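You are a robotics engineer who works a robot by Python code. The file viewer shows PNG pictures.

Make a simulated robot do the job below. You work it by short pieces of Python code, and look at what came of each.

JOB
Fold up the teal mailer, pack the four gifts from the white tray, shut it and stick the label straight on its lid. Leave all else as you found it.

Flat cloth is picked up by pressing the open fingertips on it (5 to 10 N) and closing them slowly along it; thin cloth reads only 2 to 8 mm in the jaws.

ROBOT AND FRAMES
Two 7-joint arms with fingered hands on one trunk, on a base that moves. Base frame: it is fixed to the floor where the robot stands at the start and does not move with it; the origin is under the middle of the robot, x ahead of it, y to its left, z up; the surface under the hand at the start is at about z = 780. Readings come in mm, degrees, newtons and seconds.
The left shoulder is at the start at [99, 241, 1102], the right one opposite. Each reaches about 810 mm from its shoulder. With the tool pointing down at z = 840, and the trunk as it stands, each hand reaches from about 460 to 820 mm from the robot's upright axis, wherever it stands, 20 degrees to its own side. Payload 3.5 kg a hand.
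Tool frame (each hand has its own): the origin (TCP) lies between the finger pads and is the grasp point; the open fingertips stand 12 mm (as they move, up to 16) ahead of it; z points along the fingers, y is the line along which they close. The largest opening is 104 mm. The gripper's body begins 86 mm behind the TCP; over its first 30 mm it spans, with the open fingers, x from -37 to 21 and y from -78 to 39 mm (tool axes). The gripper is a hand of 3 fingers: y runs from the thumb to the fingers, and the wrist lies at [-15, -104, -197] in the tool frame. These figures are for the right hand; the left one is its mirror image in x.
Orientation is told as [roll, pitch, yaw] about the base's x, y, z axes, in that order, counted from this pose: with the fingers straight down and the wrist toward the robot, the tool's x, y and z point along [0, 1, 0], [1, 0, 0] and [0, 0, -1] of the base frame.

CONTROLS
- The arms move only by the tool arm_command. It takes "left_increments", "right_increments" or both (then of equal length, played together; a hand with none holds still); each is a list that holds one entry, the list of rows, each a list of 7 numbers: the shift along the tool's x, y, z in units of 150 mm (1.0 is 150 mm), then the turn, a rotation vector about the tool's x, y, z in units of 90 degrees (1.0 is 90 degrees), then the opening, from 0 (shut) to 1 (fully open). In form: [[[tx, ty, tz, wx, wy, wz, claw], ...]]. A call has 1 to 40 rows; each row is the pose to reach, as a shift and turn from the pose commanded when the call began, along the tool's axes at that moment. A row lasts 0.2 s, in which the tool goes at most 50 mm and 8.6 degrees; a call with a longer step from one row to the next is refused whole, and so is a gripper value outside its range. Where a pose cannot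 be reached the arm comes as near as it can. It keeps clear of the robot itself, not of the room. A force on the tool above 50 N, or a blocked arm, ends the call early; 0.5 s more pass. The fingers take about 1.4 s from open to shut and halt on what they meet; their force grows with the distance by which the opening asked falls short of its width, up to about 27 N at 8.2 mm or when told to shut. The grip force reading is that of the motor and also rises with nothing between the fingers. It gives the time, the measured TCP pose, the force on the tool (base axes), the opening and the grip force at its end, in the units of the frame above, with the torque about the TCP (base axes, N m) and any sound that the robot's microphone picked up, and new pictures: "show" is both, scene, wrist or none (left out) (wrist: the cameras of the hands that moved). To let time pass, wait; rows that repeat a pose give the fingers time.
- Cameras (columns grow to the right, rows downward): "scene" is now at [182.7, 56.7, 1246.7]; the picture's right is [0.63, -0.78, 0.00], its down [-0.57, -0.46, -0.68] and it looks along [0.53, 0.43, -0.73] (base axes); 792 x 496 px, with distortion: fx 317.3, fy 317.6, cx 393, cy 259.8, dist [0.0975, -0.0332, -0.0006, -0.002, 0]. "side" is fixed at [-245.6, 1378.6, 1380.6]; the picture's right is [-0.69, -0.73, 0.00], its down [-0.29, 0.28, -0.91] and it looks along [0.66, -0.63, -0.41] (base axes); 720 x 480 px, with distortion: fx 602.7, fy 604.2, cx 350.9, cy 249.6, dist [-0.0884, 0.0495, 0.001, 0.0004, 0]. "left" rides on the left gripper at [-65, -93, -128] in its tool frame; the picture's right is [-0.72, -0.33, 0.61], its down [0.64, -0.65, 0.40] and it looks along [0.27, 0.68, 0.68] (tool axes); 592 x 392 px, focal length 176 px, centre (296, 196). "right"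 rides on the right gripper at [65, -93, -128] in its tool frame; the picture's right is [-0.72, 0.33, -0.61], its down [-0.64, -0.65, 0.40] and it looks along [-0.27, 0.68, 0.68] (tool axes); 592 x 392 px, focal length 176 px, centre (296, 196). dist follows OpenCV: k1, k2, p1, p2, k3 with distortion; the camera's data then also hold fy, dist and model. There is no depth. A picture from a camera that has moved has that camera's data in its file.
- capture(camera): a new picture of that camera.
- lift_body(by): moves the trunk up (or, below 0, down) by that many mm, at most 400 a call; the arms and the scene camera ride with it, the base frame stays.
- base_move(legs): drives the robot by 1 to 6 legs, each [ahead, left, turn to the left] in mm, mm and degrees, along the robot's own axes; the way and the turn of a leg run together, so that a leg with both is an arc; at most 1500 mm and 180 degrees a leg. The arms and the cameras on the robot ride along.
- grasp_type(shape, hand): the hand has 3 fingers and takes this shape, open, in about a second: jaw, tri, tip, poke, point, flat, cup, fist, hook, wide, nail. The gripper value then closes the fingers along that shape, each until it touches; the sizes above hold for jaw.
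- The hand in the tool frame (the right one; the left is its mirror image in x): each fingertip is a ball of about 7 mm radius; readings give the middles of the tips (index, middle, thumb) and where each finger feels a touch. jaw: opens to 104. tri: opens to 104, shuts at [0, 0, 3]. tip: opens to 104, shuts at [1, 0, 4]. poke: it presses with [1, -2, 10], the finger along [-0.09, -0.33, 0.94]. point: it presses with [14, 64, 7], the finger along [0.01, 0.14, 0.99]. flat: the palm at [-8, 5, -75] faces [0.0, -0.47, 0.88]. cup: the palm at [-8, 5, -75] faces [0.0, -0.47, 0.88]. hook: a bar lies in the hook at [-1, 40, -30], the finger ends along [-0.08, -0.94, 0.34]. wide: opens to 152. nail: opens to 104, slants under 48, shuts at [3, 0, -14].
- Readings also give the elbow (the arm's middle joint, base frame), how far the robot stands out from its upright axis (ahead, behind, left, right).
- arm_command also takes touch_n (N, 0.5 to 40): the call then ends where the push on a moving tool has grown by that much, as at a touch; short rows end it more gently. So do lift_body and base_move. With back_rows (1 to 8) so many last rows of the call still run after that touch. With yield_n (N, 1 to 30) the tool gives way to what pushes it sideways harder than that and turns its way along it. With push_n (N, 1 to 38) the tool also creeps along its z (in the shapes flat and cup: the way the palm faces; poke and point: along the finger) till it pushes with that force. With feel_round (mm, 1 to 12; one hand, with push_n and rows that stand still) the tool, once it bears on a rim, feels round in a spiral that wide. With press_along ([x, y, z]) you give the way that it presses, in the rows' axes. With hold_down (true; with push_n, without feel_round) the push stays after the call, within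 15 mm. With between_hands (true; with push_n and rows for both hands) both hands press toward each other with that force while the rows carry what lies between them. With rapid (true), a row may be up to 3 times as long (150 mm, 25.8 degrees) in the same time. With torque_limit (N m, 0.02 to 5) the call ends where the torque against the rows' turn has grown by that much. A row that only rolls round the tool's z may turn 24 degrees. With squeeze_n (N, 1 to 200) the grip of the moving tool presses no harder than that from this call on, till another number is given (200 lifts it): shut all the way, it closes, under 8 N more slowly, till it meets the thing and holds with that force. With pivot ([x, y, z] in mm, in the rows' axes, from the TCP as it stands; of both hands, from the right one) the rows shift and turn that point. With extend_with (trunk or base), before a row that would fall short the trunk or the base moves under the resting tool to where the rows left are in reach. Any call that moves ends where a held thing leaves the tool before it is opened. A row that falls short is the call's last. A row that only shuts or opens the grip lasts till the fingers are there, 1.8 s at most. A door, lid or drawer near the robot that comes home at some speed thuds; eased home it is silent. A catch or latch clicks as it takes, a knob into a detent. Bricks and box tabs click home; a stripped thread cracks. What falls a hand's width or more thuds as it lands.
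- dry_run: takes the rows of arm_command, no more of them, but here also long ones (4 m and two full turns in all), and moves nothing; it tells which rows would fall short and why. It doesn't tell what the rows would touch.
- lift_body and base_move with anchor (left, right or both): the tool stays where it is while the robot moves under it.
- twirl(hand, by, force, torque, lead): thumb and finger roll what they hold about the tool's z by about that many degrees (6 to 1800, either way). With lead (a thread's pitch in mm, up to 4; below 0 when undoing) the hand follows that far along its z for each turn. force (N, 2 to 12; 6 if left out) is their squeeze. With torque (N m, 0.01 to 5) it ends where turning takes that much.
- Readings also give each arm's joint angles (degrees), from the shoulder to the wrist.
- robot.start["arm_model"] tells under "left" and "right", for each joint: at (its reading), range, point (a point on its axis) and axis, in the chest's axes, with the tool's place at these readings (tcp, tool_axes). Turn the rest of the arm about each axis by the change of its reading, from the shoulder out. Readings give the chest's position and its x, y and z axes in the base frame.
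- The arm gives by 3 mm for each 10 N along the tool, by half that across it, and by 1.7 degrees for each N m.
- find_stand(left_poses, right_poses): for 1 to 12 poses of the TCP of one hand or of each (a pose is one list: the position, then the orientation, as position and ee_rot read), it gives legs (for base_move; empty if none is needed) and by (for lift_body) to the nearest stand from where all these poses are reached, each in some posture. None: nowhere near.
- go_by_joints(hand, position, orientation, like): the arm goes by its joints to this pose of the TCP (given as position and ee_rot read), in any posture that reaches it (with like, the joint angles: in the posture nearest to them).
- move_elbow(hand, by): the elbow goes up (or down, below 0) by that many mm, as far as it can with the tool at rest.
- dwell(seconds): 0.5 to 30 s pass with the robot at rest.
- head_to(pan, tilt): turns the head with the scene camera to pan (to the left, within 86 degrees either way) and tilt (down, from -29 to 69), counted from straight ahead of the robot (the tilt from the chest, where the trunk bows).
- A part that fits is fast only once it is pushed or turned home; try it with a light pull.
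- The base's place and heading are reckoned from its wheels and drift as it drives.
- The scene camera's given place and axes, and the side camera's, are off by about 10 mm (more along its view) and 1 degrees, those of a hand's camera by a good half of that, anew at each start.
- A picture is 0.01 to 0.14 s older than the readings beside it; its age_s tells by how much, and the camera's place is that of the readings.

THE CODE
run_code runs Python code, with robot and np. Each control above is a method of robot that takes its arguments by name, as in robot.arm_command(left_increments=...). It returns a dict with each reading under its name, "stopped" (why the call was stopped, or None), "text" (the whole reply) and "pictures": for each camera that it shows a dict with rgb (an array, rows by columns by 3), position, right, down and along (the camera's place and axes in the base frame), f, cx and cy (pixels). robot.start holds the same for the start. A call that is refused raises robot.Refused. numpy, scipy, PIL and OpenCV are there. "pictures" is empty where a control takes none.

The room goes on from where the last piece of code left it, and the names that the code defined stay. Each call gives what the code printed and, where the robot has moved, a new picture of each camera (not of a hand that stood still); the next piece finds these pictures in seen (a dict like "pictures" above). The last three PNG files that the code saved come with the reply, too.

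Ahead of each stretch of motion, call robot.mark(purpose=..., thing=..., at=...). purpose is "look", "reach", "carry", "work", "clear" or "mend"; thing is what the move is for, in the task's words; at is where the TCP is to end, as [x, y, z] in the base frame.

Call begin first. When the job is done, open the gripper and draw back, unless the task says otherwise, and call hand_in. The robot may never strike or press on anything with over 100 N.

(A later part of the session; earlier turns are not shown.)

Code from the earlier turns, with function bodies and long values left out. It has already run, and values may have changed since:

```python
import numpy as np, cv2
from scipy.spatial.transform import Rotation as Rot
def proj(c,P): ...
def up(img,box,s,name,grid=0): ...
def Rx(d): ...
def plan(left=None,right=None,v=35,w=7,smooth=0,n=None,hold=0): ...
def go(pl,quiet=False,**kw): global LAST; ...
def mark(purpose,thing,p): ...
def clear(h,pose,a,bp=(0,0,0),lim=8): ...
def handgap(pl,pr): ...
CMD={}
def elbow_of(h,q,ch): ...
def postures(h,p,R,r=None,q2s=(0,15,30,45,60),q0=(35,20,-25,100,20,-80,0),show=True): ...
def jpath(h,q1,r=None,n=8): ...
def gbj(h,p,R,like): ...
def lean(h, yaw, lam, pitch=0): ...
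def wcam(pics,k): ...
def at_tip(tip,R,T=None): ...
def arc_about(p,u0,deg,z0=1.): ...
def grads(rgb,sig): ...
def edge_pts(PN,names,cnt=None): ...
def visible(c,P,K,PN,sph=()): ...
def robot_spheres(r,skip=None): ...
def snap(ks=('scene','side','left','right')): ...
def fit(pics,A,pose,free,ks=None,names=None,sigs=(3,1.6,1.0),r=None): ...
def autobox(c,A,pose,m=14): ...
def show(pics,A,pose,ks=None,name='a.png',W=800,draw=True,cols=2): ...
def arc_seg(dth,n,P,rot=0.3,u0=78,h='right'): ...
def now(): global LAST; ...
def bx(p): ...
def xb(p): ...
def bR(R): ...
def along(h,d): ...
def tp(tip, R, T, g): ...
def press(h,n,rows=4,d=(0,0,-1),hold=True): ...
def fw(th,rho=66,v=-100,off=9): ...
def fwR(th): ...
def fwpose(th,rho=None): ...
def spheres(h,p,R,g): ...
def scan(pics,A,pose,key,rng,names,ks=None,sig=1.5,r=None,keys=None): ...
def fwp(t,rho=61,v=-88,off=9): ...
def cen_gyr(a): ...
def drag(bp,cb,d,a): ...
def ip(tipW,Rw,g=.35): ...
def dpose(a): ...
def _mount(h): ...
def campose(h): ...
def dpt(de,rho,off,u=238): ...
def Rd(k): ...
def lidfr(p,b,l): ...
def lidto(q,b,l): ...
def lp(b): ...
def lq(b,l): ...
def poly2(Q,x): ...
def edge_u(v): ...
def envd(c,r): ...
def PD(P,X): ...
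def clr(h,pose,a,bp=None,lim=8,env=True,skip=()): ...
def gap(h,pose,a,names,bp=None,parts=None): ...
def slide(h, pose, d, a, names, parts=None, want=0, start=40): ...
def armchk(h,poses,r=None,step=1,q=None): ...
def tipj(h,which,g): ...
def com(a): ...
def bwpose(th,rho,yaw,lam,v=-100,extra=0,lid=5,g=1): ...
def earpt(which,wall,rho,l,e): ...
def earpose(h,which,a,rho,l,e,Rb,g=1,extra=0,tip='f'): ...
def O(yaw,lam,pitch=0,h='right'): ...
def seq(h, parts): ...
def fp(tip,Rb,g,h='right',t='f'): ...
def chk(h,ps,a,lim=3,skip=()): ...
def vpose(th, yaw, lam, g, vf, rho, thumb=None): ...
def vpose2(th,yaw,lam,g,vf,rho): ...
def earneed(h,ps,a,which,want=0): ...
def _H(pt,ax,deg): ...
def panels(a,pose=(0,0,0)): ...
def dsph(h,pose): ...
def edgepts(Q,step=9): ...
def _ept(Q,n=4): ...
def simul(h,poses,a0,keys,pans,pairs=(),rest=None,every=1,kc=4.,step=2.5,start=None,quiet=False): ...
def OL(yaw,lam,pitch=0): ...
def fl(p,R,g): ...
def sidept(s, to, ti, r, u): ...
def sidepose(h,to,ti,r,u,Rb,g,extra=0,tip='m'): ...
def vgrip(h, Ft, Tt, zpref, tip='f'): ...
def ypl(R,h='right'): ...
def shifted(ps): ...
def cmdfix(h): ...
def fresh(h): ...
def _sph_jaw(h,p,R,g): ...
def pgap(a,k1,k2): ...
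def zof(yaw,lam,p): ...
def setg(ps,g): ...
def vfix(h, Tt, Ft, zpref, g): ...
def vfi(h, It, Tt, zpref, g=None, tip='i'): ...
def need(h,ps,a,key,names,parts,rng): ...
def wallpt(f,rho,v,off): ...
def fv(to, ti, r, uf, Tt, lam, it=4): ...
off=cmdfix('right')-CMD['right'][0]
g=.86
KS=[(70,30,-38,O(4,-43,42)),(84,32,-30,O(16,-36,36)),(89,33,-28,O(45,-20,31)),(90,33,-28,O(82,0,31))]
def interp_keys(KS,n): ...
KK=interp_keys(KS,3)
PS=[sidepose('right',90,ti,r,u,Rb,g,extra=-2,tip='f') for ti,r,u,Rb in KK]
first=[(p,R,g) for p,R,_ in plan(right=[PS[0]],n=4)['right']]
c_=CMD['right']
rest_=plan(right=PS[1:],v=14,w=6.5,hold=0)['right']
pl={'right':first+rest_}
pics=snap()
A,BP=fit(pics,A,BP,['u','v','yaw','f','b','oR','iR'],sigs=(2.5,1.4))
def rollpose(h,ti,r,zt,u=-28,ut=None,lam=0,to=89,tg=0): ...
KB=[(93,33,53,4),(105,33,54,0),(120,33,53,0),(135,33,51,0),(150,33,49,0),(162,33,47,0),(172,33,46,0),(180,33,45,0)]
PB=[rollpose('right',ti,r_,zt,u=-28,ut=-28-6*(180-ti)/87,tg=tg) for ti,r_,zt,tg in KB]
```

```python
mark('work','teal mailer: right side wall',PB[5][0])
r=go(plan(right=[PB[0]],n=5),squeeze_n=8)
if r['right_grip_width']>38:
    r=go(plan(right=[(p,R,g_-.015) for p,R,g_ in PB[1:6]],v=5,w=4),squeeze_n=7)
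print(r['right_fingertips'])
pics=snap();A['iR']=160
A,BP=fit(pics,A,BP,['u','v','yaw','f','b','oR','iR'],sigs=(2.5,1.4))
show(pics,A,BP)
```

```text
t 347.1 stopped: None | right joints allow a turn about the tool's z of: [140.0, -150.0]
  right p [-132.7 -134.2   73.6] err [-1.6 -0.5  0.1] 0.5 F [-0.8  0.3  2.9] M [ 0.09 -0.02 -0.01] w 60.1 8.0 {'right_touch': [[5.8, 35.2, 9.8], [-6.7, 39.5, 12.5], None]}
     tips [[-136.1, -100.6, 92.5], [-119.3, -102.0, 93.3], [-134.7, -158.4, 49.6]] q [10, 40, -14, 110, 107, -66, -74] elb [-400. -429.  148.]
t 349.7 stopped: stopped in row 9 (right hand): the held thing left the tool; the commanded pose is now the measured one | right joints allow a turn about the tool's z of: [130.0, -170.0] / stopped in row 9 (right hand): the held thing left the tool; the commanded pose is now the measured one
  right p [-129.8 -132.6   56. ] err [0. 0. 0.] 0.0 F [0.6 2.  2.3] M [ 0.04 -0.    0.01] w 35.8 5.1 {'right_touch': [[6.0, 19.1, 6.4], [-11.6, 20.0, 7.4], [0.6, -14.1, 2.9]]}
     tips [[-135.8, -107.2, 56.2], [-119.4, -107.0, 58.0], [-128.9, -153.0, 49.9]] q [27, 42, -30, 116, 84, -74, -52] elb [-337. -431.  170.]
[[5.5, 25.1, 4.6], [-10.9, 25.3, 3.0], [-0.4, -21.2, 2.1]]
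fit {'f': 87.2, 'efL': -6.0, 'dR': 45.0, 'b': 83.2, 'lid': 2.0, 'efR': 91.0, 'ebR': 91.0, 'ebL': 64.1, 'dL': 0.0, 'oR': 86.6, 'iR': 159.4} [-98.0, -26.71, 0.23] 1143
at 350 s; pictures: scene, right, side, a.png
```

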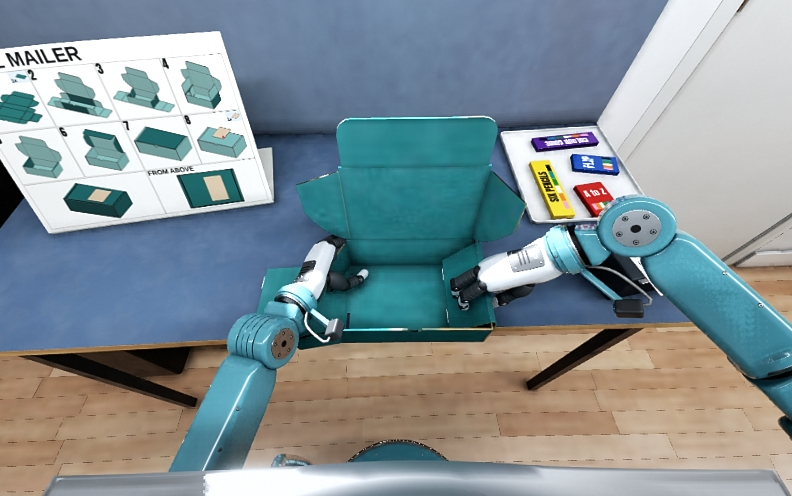

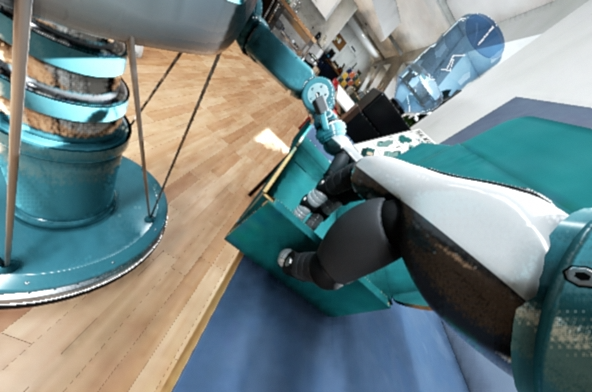

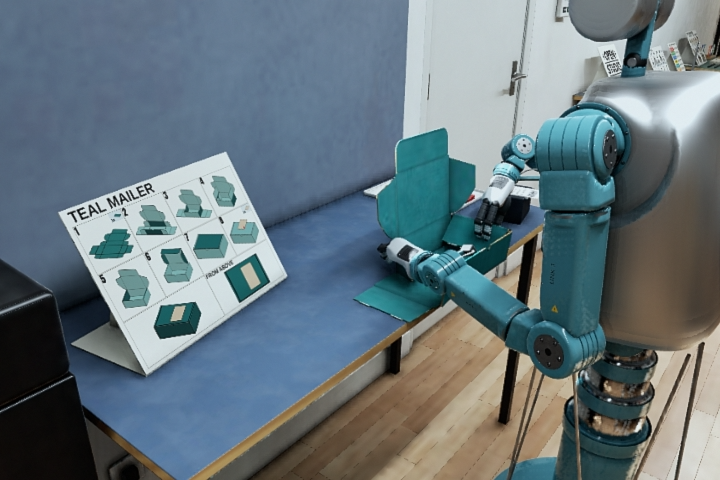

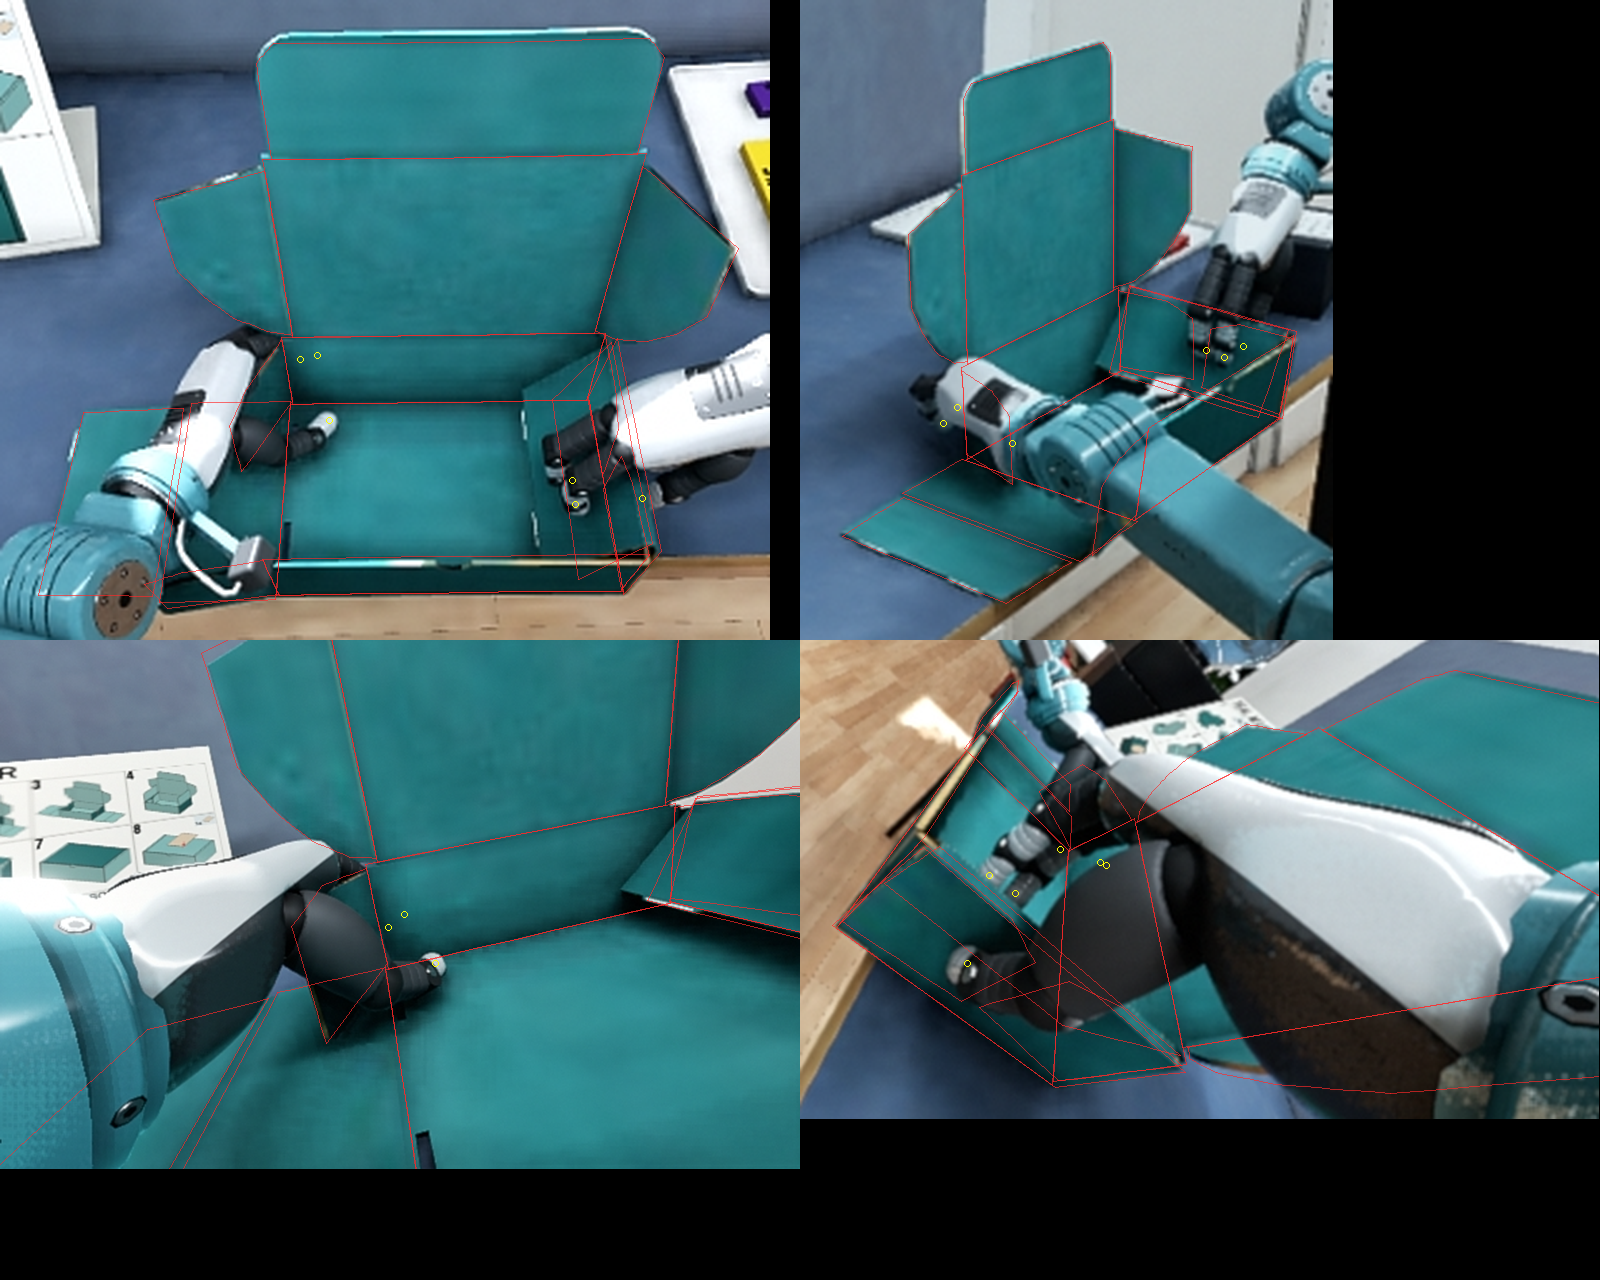

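```python
A['iR']=138;A['oR']=87
PB=[rollpose('right',ti,r_,zt,u=-28,ut=-28+3*(ti-138)/42-3,to=88) for ti,r_,zt in [(150,37,48),(165,35,47),(180,34,46)]]
for p in PB: print(np.round(xb(p[0])),round(p[2],2),ypl(p[1]))
print(np.round(xb(CMD['right'][0])),CMD['right'][2],ypl(CMD['right'][1]))
Rf=bR(O(90,0,4))
wp=[(PB[0][0],PB[0][1],.16),(PB[1][0],Rf,.07),(PB[2][0],Rf,0.)]
mark('work','teal mailer: right side wall tabs',wp[-1][0])
r=go(plan(right=wp,n=7,hold=3),squeeze_n=200)
print(r['right_fingertips'])
pics=snap();A['iR']=178
A,BP=fit(pics,A,BP,['u','v','yaw','f','b','oR','iR'],sigs=(2.5,1.4))
show(pics,A,BP)
```

```text
[ -30. -108.   53.] 0.24 (91, 8, 0)
[ -30. -112.   51.] 0.15 (93, 4, 0)
[ -29. -116.   48.] 0.07 (96, -1, 0)
[ -32. -106.   56.] 0.14934202655568124 (91, 11, 1)
t 352.3 stopped: None | right joints allow a turn about the tool's z of: [130.0, -170.0]
  right p [-125.2 -142.2   47.9] err [ 1.5  0.8 -0.5] 0.4 F [1.6 6.2 2.5] M [ 0.08  0.03 -0.02] w 20.0 15.3 {'right_mean force': [-1.02, 5.18, 1.7], 'right_touch': [[5.9, 14.2, 5.1], [-11.7, 12.2, 4.4], [1.1, -4.5, 1.1]]}
     tips [[-132.1, -123.9, 45.2], [-114.2, -123.2, 45.6], [-125.8, -152.9, 46.3]] q [30, 42, -33, 116, 78, -77, -46] elb [-326. -431.  179.]
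[[6.7, 18.1, 4.1], [-11.2, 18.7, 3.7], [0.6, -10.8, 0.8]]
fit {'f': 88.2, 'efL': -6.0, 'dR': 45.0, 'b': 82.5, 'lid': 2.0, 'efR': 91.0, 'ebR': 91.0, 'ebL': 64.1, 'dL': 0.0, 'oR': 88.3, 'iR': 165.1} [-98.83, -26.93, 0.34] 1126
at 352 s; pictures: scene, right, side, a.png
```

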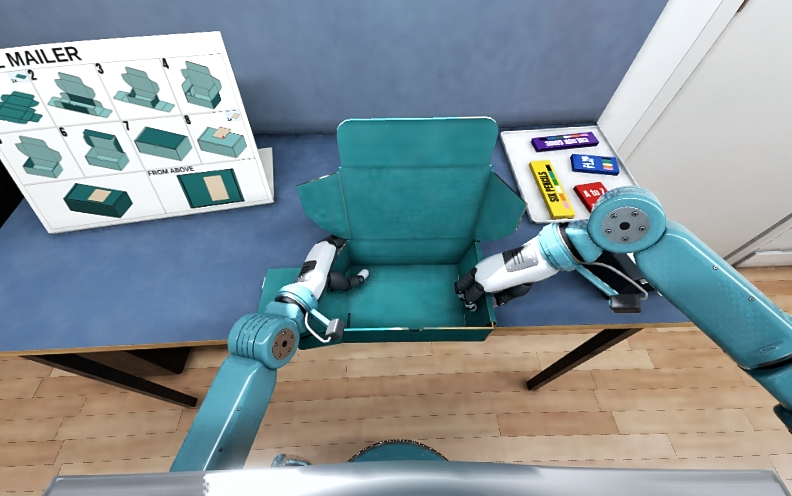

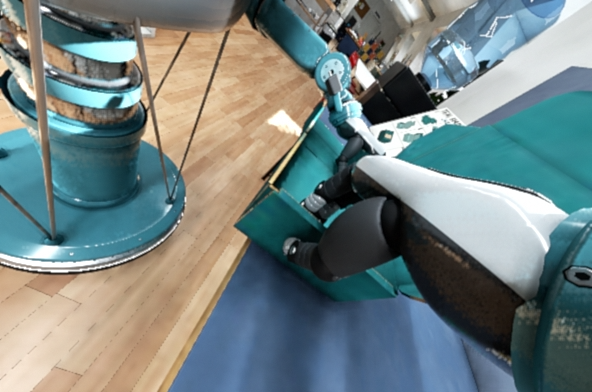

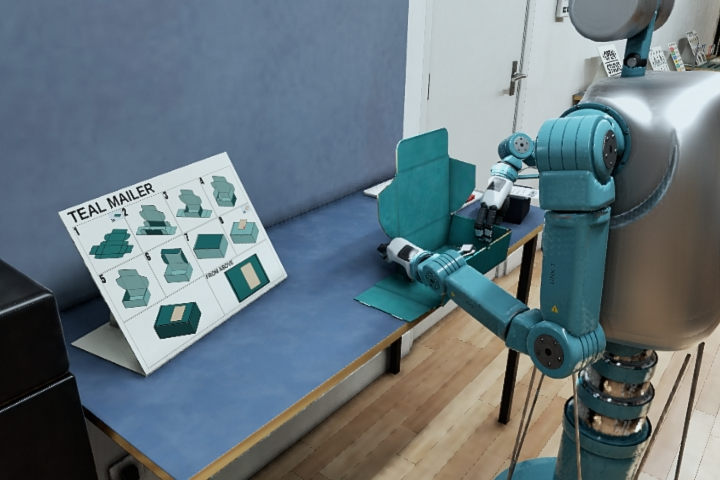

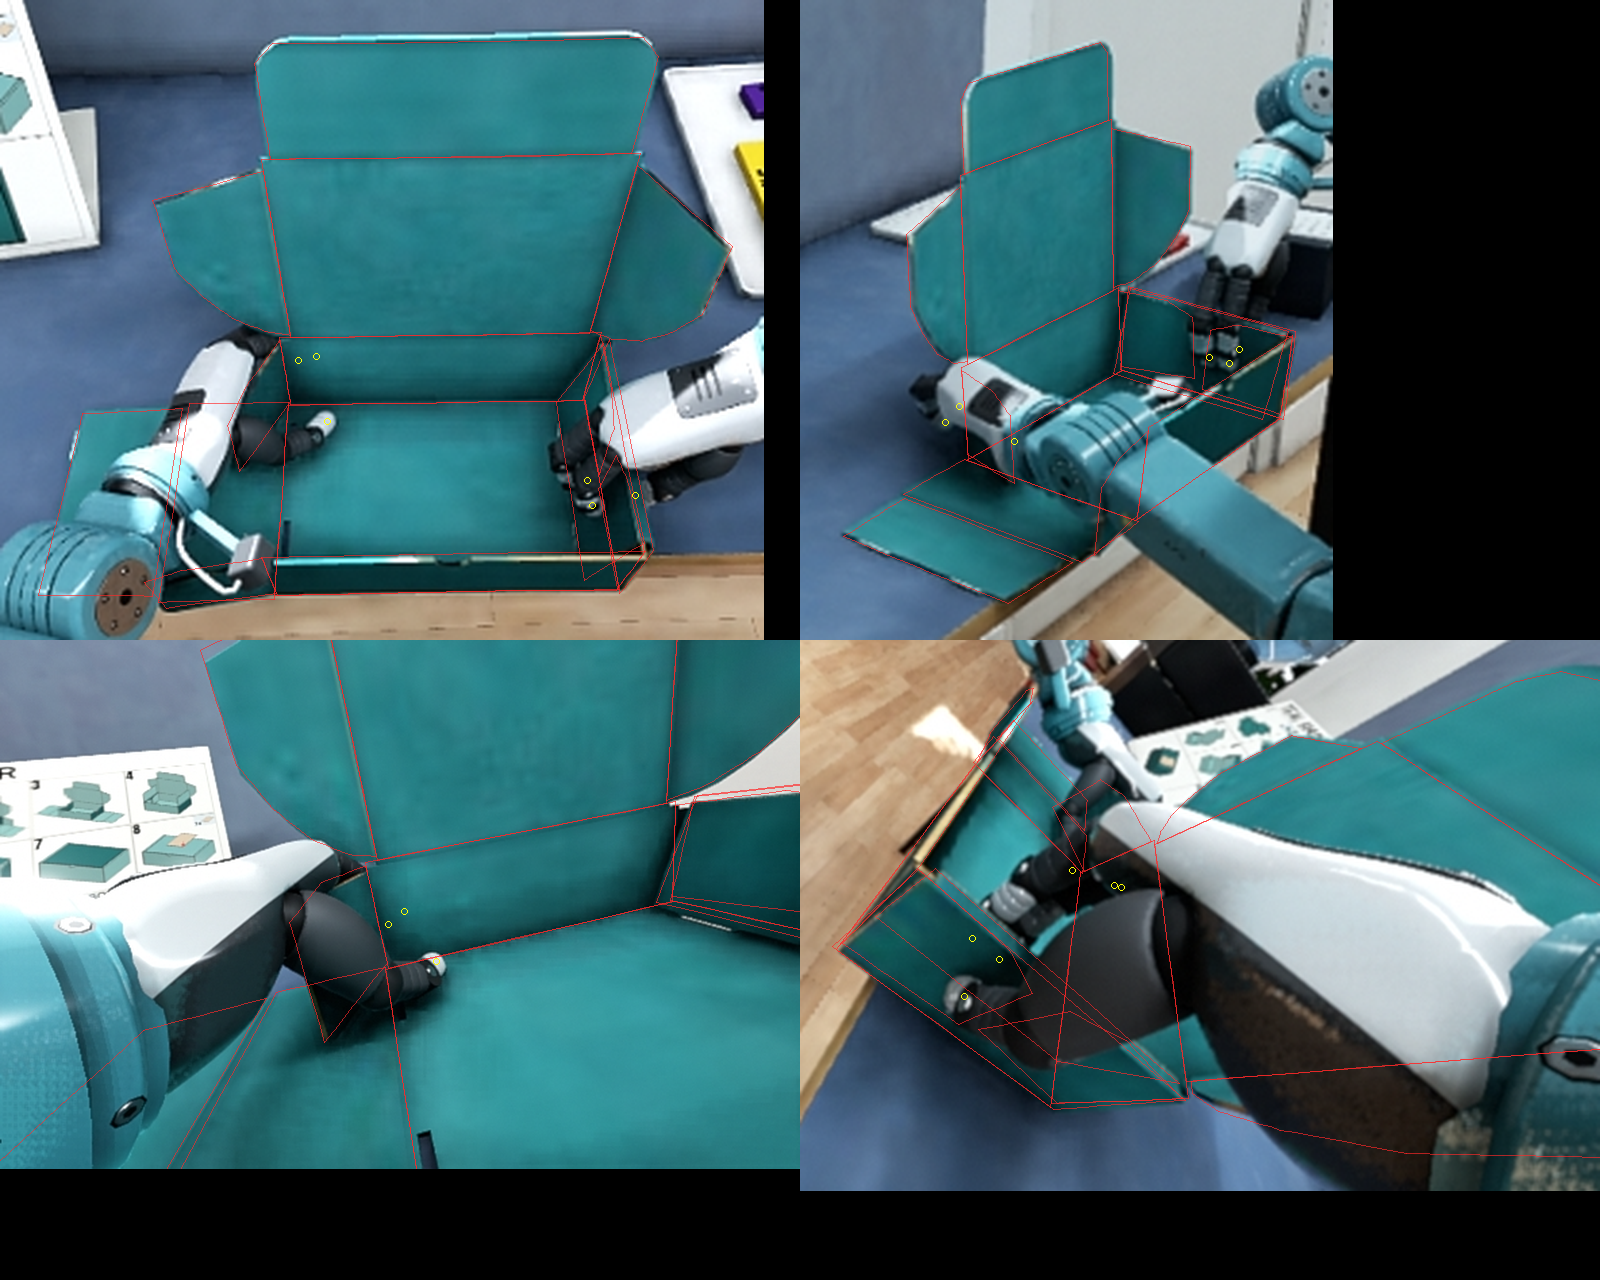

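```python
print(r['text'])
show(pics,A,BP,draw=False,name='b.png')
c=wcam(pics,'left');uv=proj(c,bx((40,-105,10)));print(uv)
x,y=uv.astype(int);up(c['rgb'],(max(x-60,0),y-70,min(x+70,592),y+35),8,'c.png')
c=wcam(pics,'scene');uv=proj(c,bx((0,-105,20)));x,y=uv.astype(int);up((255*(c['rgb']/255.)**.6).astype(np.uint8),(x-45,y-60,x+45,y+55),8,'d.png')
```

```text
clock: 352.3
left_position: [551.4, 446.5, 796.3]
left_ee_rot: [-38.6, -27.1, 13.8]
left_ft_force: [-0.2, 1.1, 17.1]
left_mean force: [-0.72, 1.68, 16.95]
left_still pressing with: 14
left_moment: [-0.44, 0.23, 0.03]
left_grip_width: 44.5
left_grasp_force: 0.2
left_shape: jaw
left_fingertips: [[-6.4, 30.1, 3.8], [11.0, 30.0, 3.3], [-11.7, -21.5, 1.7]]
left_touch: [[-13.3, 36.1, -44.0], -, [-7.2, -21.7, 9.5]]
left_joint angles: [-4.2, 4.4, -14.1, 111.8, 19.2, -25.7, 16.5]
left_elbow: [90.5, 585.1, 870.1]
right_position: [474.1, 224.2, 827.7]
right_ee_rot: [-0.1, -4.3, 96.4]
right_ft_force: [0.9, 6.3, 2.5]
right_mean force: [-1.02, 5.18, 1.7]
right_moment: [0.08, 0.04, -0.02]
right_grip_width: 20.0
right_grasp_force: 15.3
right_shape: jaw
right_fingertips: [[6.7, 18.1, 4.1], [-11.2, 18.7, 3.7], [0.6, -10.8, 0.8]]
right_touch: [[5.9, 14.2, 5.1], [-11.7, 12.2, 4.4], [1.1, -4.5, 1.1]]
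right_joint angles: [30.4, 41.9, -33.0, 116.4, 78.3, -77.3, -46.5]
right_elbow: [304.7, -83.6, 959.2]
right joints allow a turn about the tool's z of: [130.0, -170.0]
trunk travel left (down, up): [-264.0, 490.0]
robot x, y, heading: [81.0, 326.9, 5.3]
stands out: [528.0, 240.0, 312.0, 506.0]
chest position: [137.3, 332.4, 1170.1]
chest axes: [[0.9831, 0.095, -0.1566], [-0.0963, 0.9954, -0.0006], [0.1558, 0.0156, 0.9877]]
head pan, tilt: [0.0, 55.9]
[540.19138361 197.48189852]
at 352 s; pictures: b.png, c.png, d.png
```

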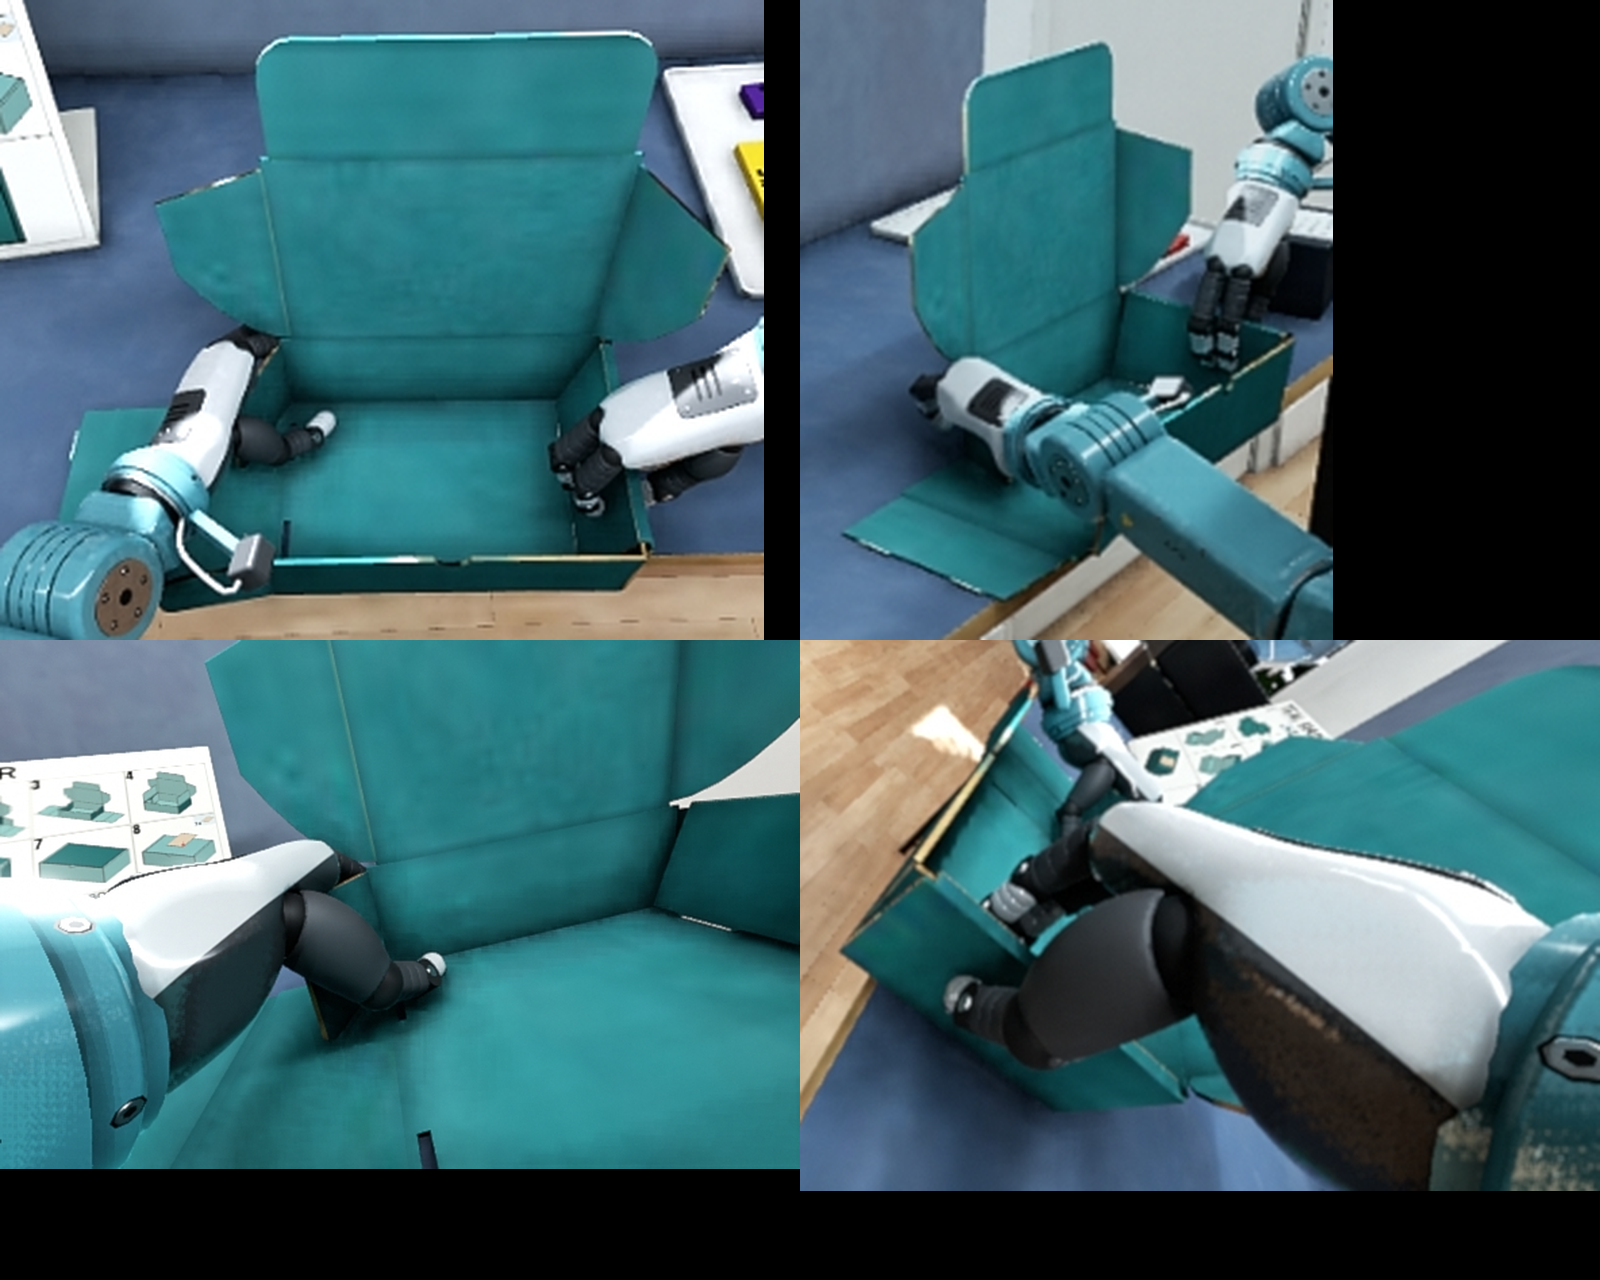

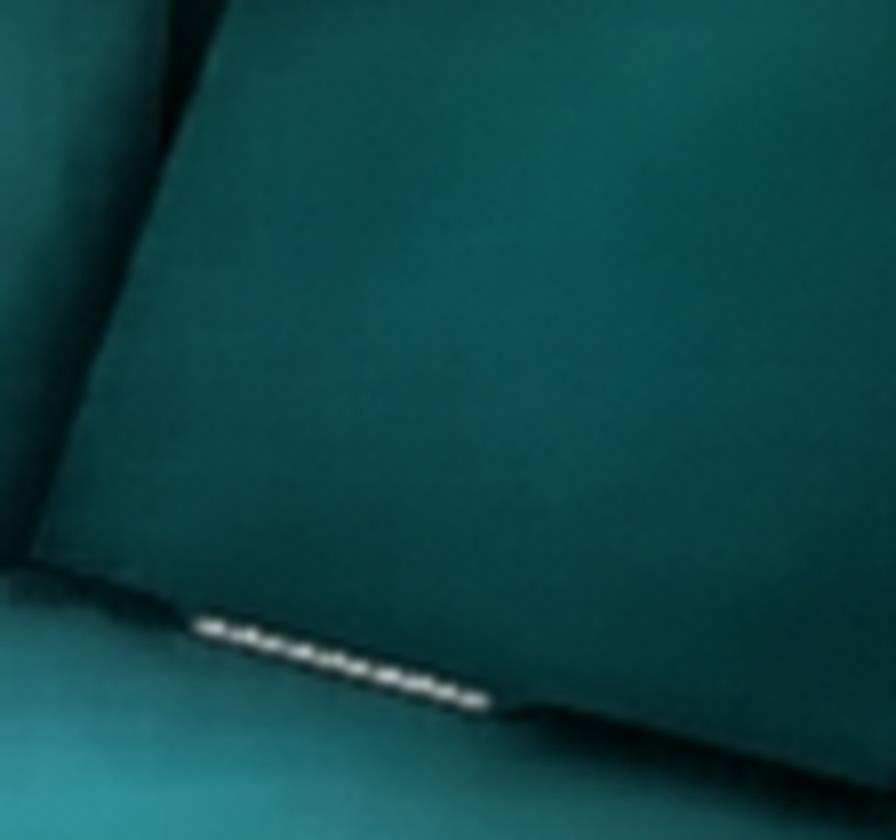

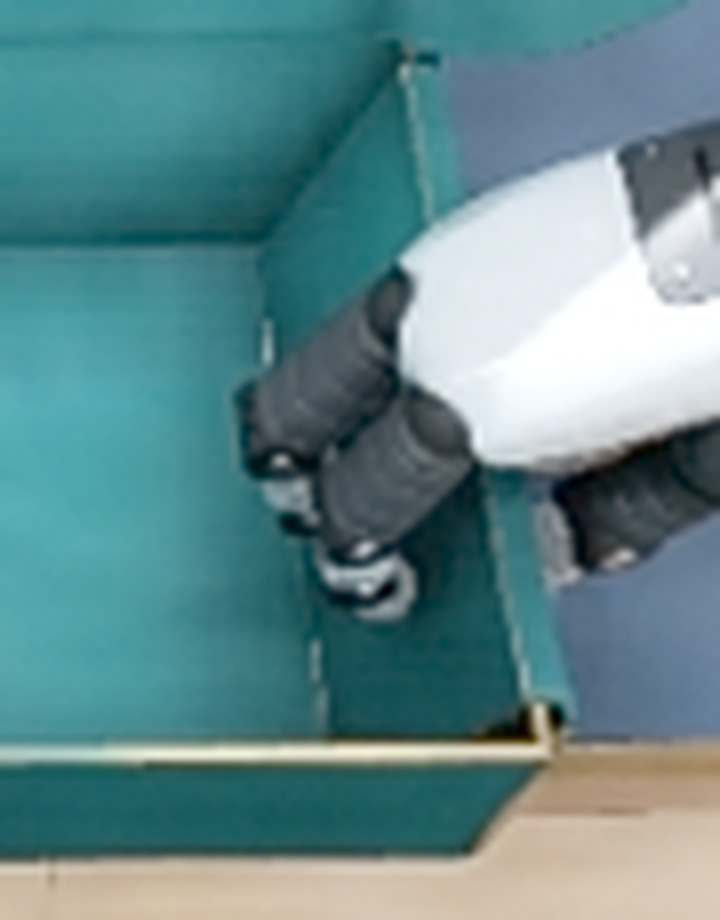

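```python
A['iR']=165;A['oR']=88.5
Rf=bR(O(90,0,0))
def rp(u,v,z,g,R=None): return (bx((u,v,z)),Rf if R is None else R,g)
print(np.round(xb(CMD['right'][0]),1))
w1=[rp(-26,-108,44,.24),rp(-20,-105,24,.28)]
w2=[rp(-20,-114,23.5,0.)]
for p in w1+w2: print(clr('right',p,dict(A,iR=160 if p[2]>0 else 178),lim=5))
ps=seq('right',[(w1,8,4,0,0)]);c_=CMD['right'];CMD['right']=ps[-1];ps2=plan(right=w2,n=4,hold=4)['right'];CMD['right']=c_
print(len(ps),[round(p[2],2) for p in ps+ps2])
mark('work','teal mailer: right side wall tabs',w2[-1][0])
r=go({'right':ps+ps2},squeeze_n=200)
print(r['right_fingertips'],r['left_ft_force'])
pics=snap();A['iR']=175
A,BP=fit(pics,A,BP,['u','v','yaw','f','b','oR','iR'],sigs=(2.5,1.4))
show(pics,A,BP,draw=False)
```

```text
[ -28.6 -115.9   48.4]
{'thumb/oR': 1.5, 'finger/iR': 1.6}
{'thumb/efR': 4.6, 'thumb/oR': 1.1, 'thumbbase/oR': 1.2, 'finger/iR': -1.0}
{'thumb/efR': -0.9, 'finger/efR': -1.1, 'thumb/oR': -4.4, 'finger/oR': 2.6, 'thumb/iR': 2.6, 'finger/iR': -4.5}
6 [np.float64(0.07), np.float64(0.18), np.float64(0.25), np.float64(0.26), np.float64(0.27), np.float64(0.28), np.float64(0.21), np.float64(0.13), np.float64(0.06), np.float64(0.0), np.float64(0.0), np.float64(0.0), np.float64(0.0), np.float64(0.0)]
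t 355.2 stopped: None | right joints allow a turn about the tool's z of: [140.0, -170.0]
  right p [-119.1 -142.6   22.8] err [-1.  -1.5 -0.7] 0.4 F [-3.4 -2.4  1.2] M [0.03 0.02 0.06] w 13.4 27.2 {'right_mean force': [-2.56, -2.63, 1.22], 'right_touch': [[5.0, 6.8, 2.3], [-10.4, 7.9, 1.9], [1.3, -2.3, 0.1]]}
     tips [[-124.6, -131.7, 21.2], [-108.2, -130.1, 20.9], [-119.6, -149.5, 21.9]] q [32, 40, -37, 113, 73, -78, -46] elb [-316. -423.  171.]
[[5.4, 10.9, 1.6], [-11.0, 12.4, 1.8], [0.5, -6.9, 0.9]] [-0.4, 4.1, 16.3]
fit {'f': 88.2, 'efL': -6.0, 'dR': 45.0, 'b': 83.0, 'lid': 2.0, 'efR': 91.0, 'ebR': 91.0, 'ebL': 64.1, 'dL': 0.0, 'oR': 91.6, 'iR': 168.2} [-99.27, -25.4, -0.39] 1154
at 355 s; pictures: scene, right, side, a.png
```

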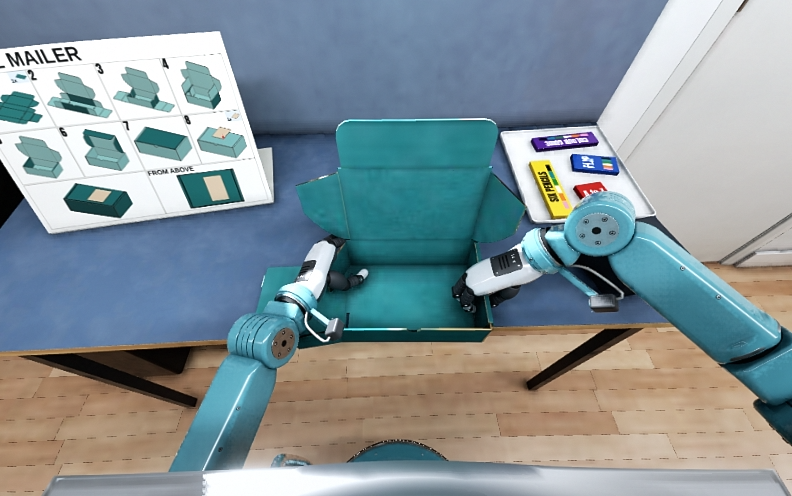

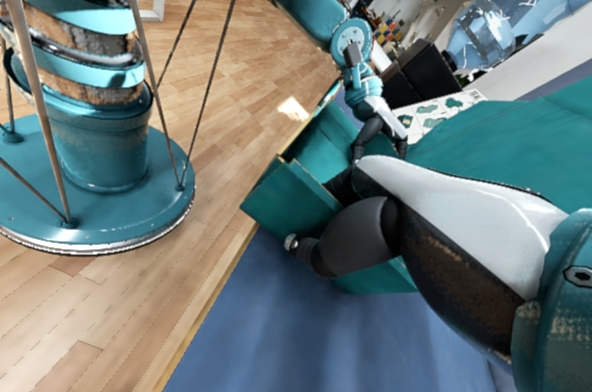

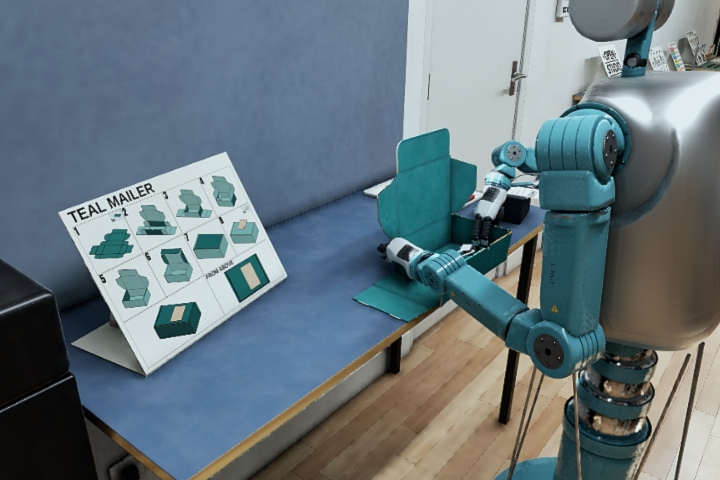

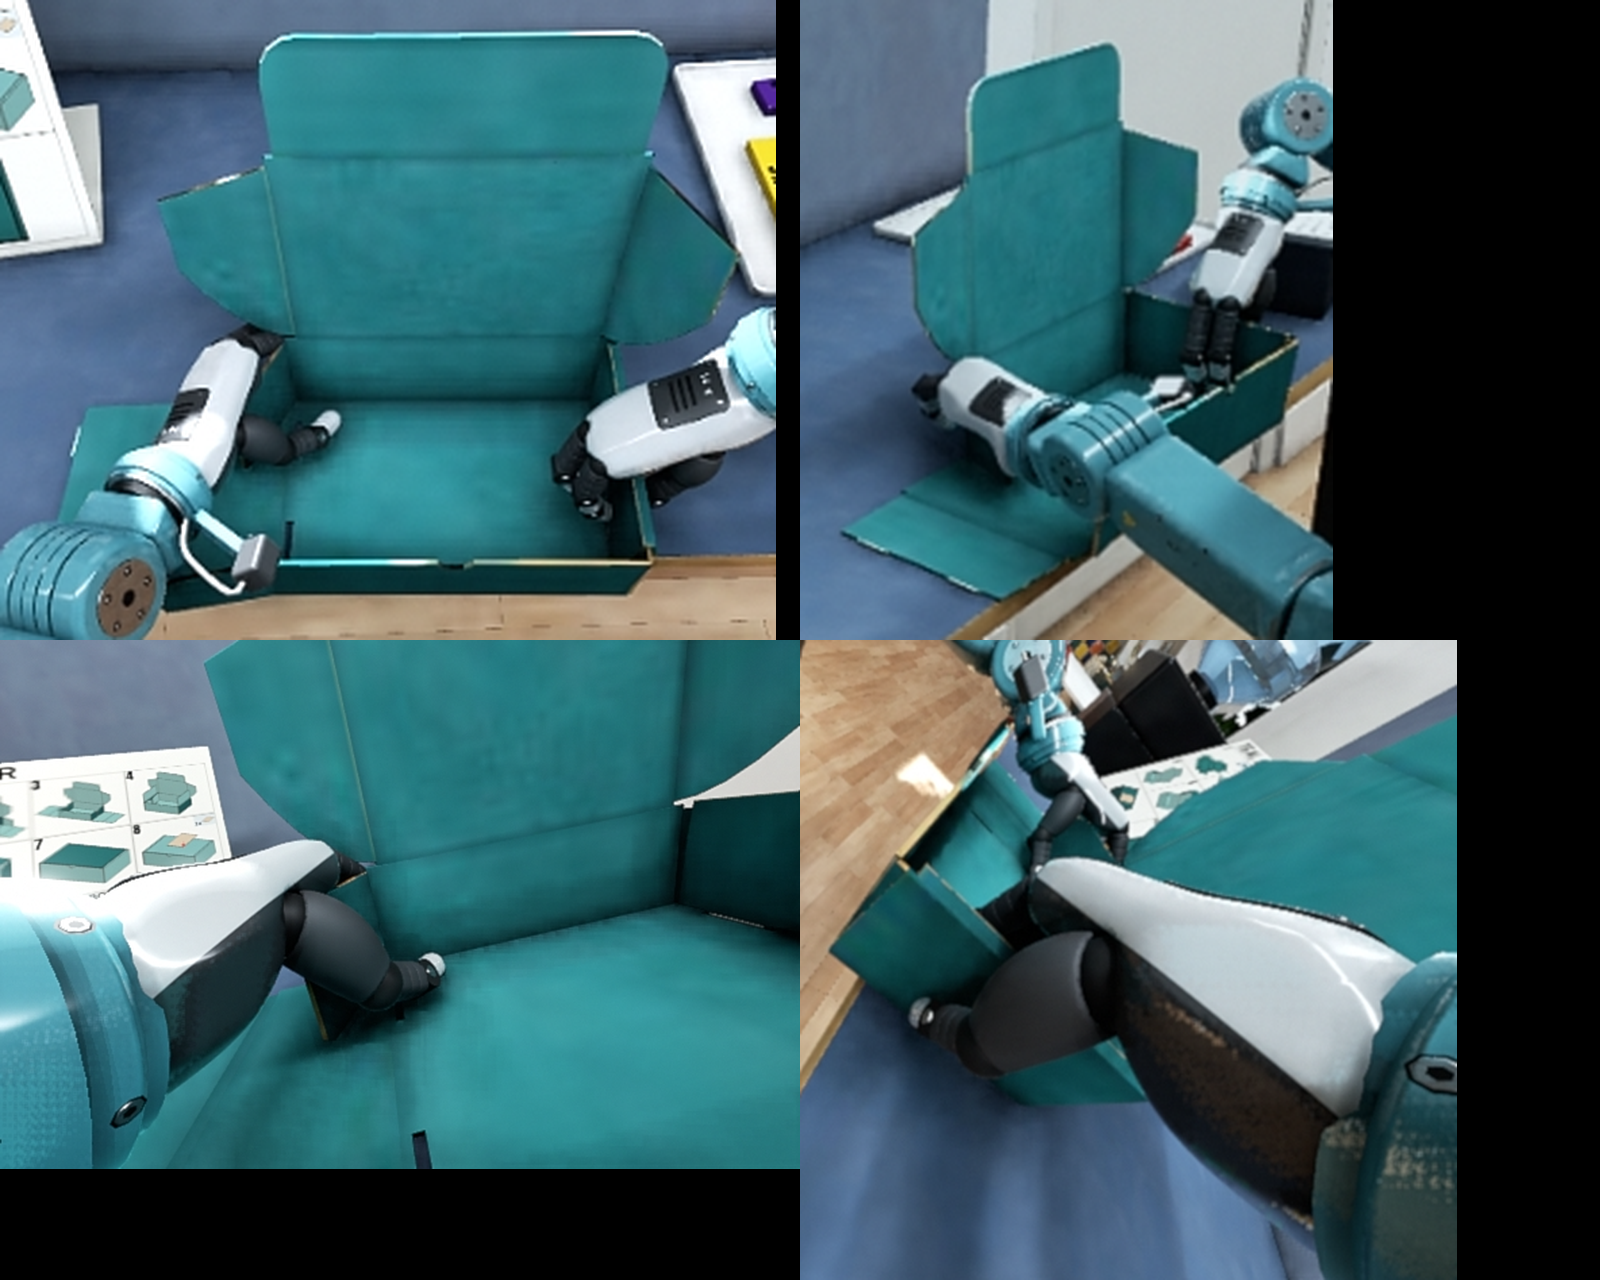

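```python
print(r['text'][600:])
c=wcam(pics,'left');uv=proj(c,bx((40,-105,10)));print(uv)
x,y=uv.astype(int);up((255*(c['rgb']/255.)**.6).astype(np.uint8),(max(x-50,0),y-70,min(x+70,592),y+35),8,'c.png',grid=10)
c=wcam(pics,'scene');uv=proj(c,bx((0,-105,20)));x,y=uv.astype(int);up((255*(c['rgb']/255.)**.6).astype(np.uint8),(x-45,y-60,x+45,y+55),8,'d.png')
c=wcam(pics,'left')
for v in (-100,-105,-110,-112,-115): print(v,np.round(proj(c,np.array([bx((56,v,2.5)),bx((25,v,2.5))])),1).tolist())
```

```text
.7, 1.2]
right_mean force: [-2.56, -2.63, 1.22]
right_moment: [0.03, 0.02, 0.06]
right_grip_width: 13.4
right_grasp_force: 27.2
right_shape: jaw
right_fingertips: [[5.4, 10.9, 1.6], [-11.0, 12.4, 1.8], [0.5, -6.9, 0.9]]
right_touch: [[5.0, 6.8, 2.3], [-10.4, 7.9, 1.9], [1.3, -2.3, 0.1]]
right_joint angles: [32.2, 39.5, -37.0, 112.6, 73.3, -78.2, -46.4]
right_elbow: [313.2, -74.7, 951.3]
right joints allow a turn about the tool's z of: [140.0, -170.0]
trunk travel left (down, up): [-264.0, 490.0]
robot x, y, heading: [81.0, 326.9, 5.3]
stands out: [529.0, 240.0, 312.0, 495.0]
chest position: [137.2, 331.9, 1170.1]
chest axes: [[0.9831, 0.095, -0.1565], [-0.0962, 0.9954, -0.0001], [0.1557, 0.0152, 0.9877]]
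head pan, tilt: [0.0, 55.9]
[543.68801674 198.46349591]
-100 [[512.0, 201.6], [563.6, 214.8]]
-105 [[516.8, 200.5], [569.1, 213.5]]
-110 [[521.4, 199.4], [574.7, 212.1]]
-112 [[523.3, 199.0], [576.9, 211.6]]
-115 [[526.1, 198.3], [580.2, 210.7]]
at 355 s; pictures: c.png, d.png
```

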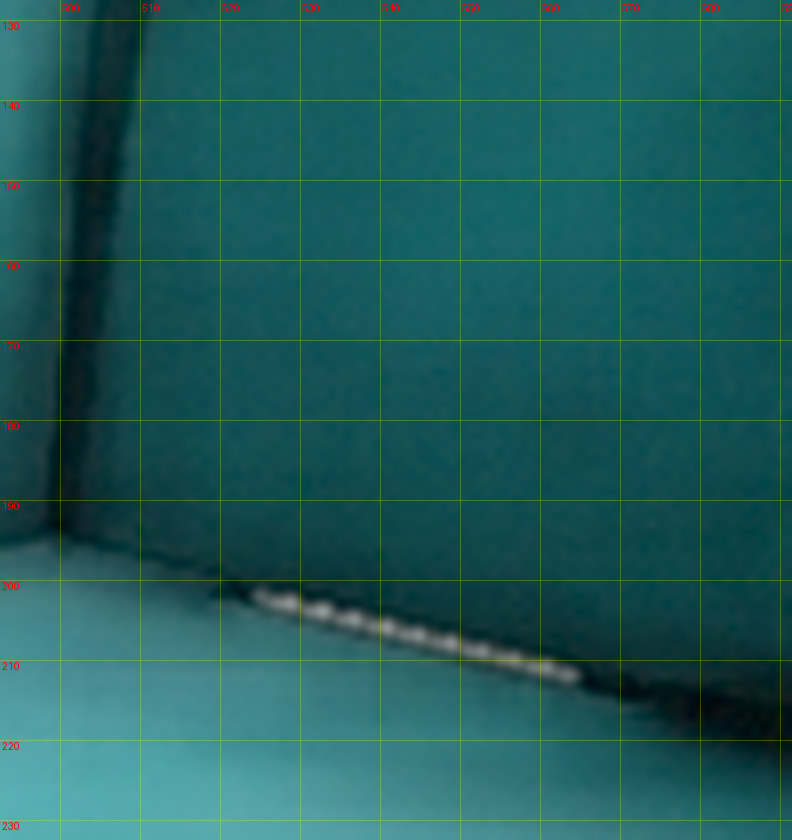

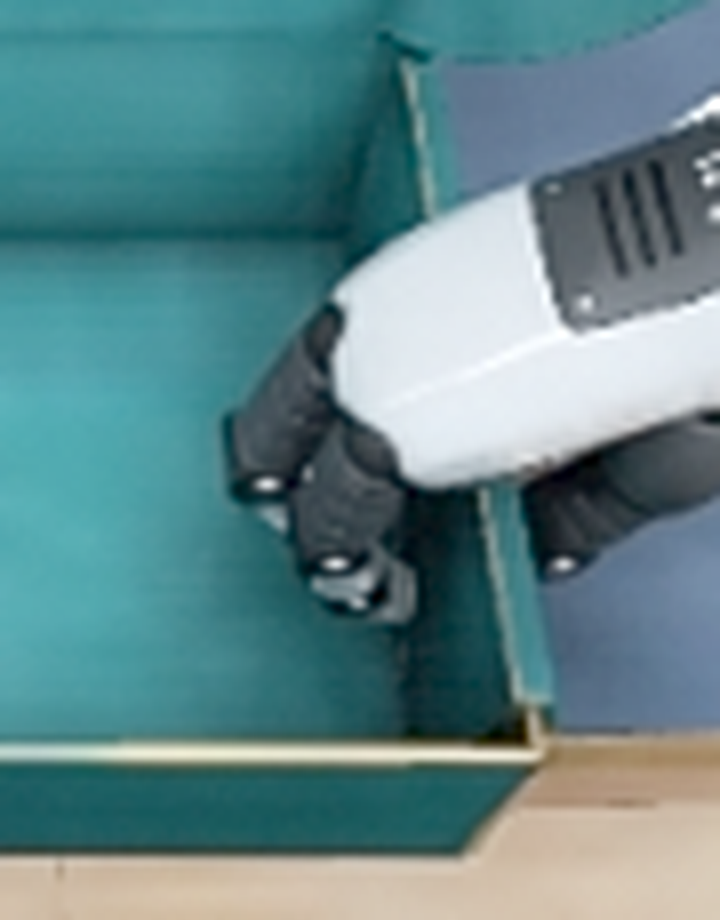

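```python
mark('work','teal mailer: right side wall tabs',CMD['right'][0]-[0,0,3])
p,R,g=CMD['right'];rows=[(p,R@Rx(0),0.)]*7
r=go({'right':rows},push_n=24,press_along=along('right',(0,0,-1)))
print(r['right_fingertips'],r['left_ft_force'])
pics=snap()
c=wcam(pics,'left');up((255*(c['rgb']/255.)**.6).astype(np.uint8),(490,128,592,233),8,'c.png',grid=10)
```

```text
t 356.9 stopped: None | right joints allow a turn about the tool's z of: [140.0, -170.0]
  right p [-119.1 -143.    21.2] err [0. 0. 0.] 0.0 F [-6.9 -5.7 23.4] M [0.03 0.01 0.08] w 13.4 27.4 {'right_mean force': [-4.34, -4.55, 19.35], 'right_touch': [[4.2, 7.1, 1.1], [-11.5, 6.6, 1.7], [1.1, -2.4, 0.8]]}
     tips [[-122.6, -132.3, 19.7], [-108.3, -132.4, 19.6], [-119.5, -149.9, 20.3]] q [32, 40, -37, 112, 73, -78, -47] elb [-316. -417.  170.]
[[3.4, 10.7, 1.6], [-10.9, 10.5, 1.7], [0.5, -6.9, 0.9]] [1.8, 1.8, 15.3]
at 357 s; pictures: scene, side, c.png
```

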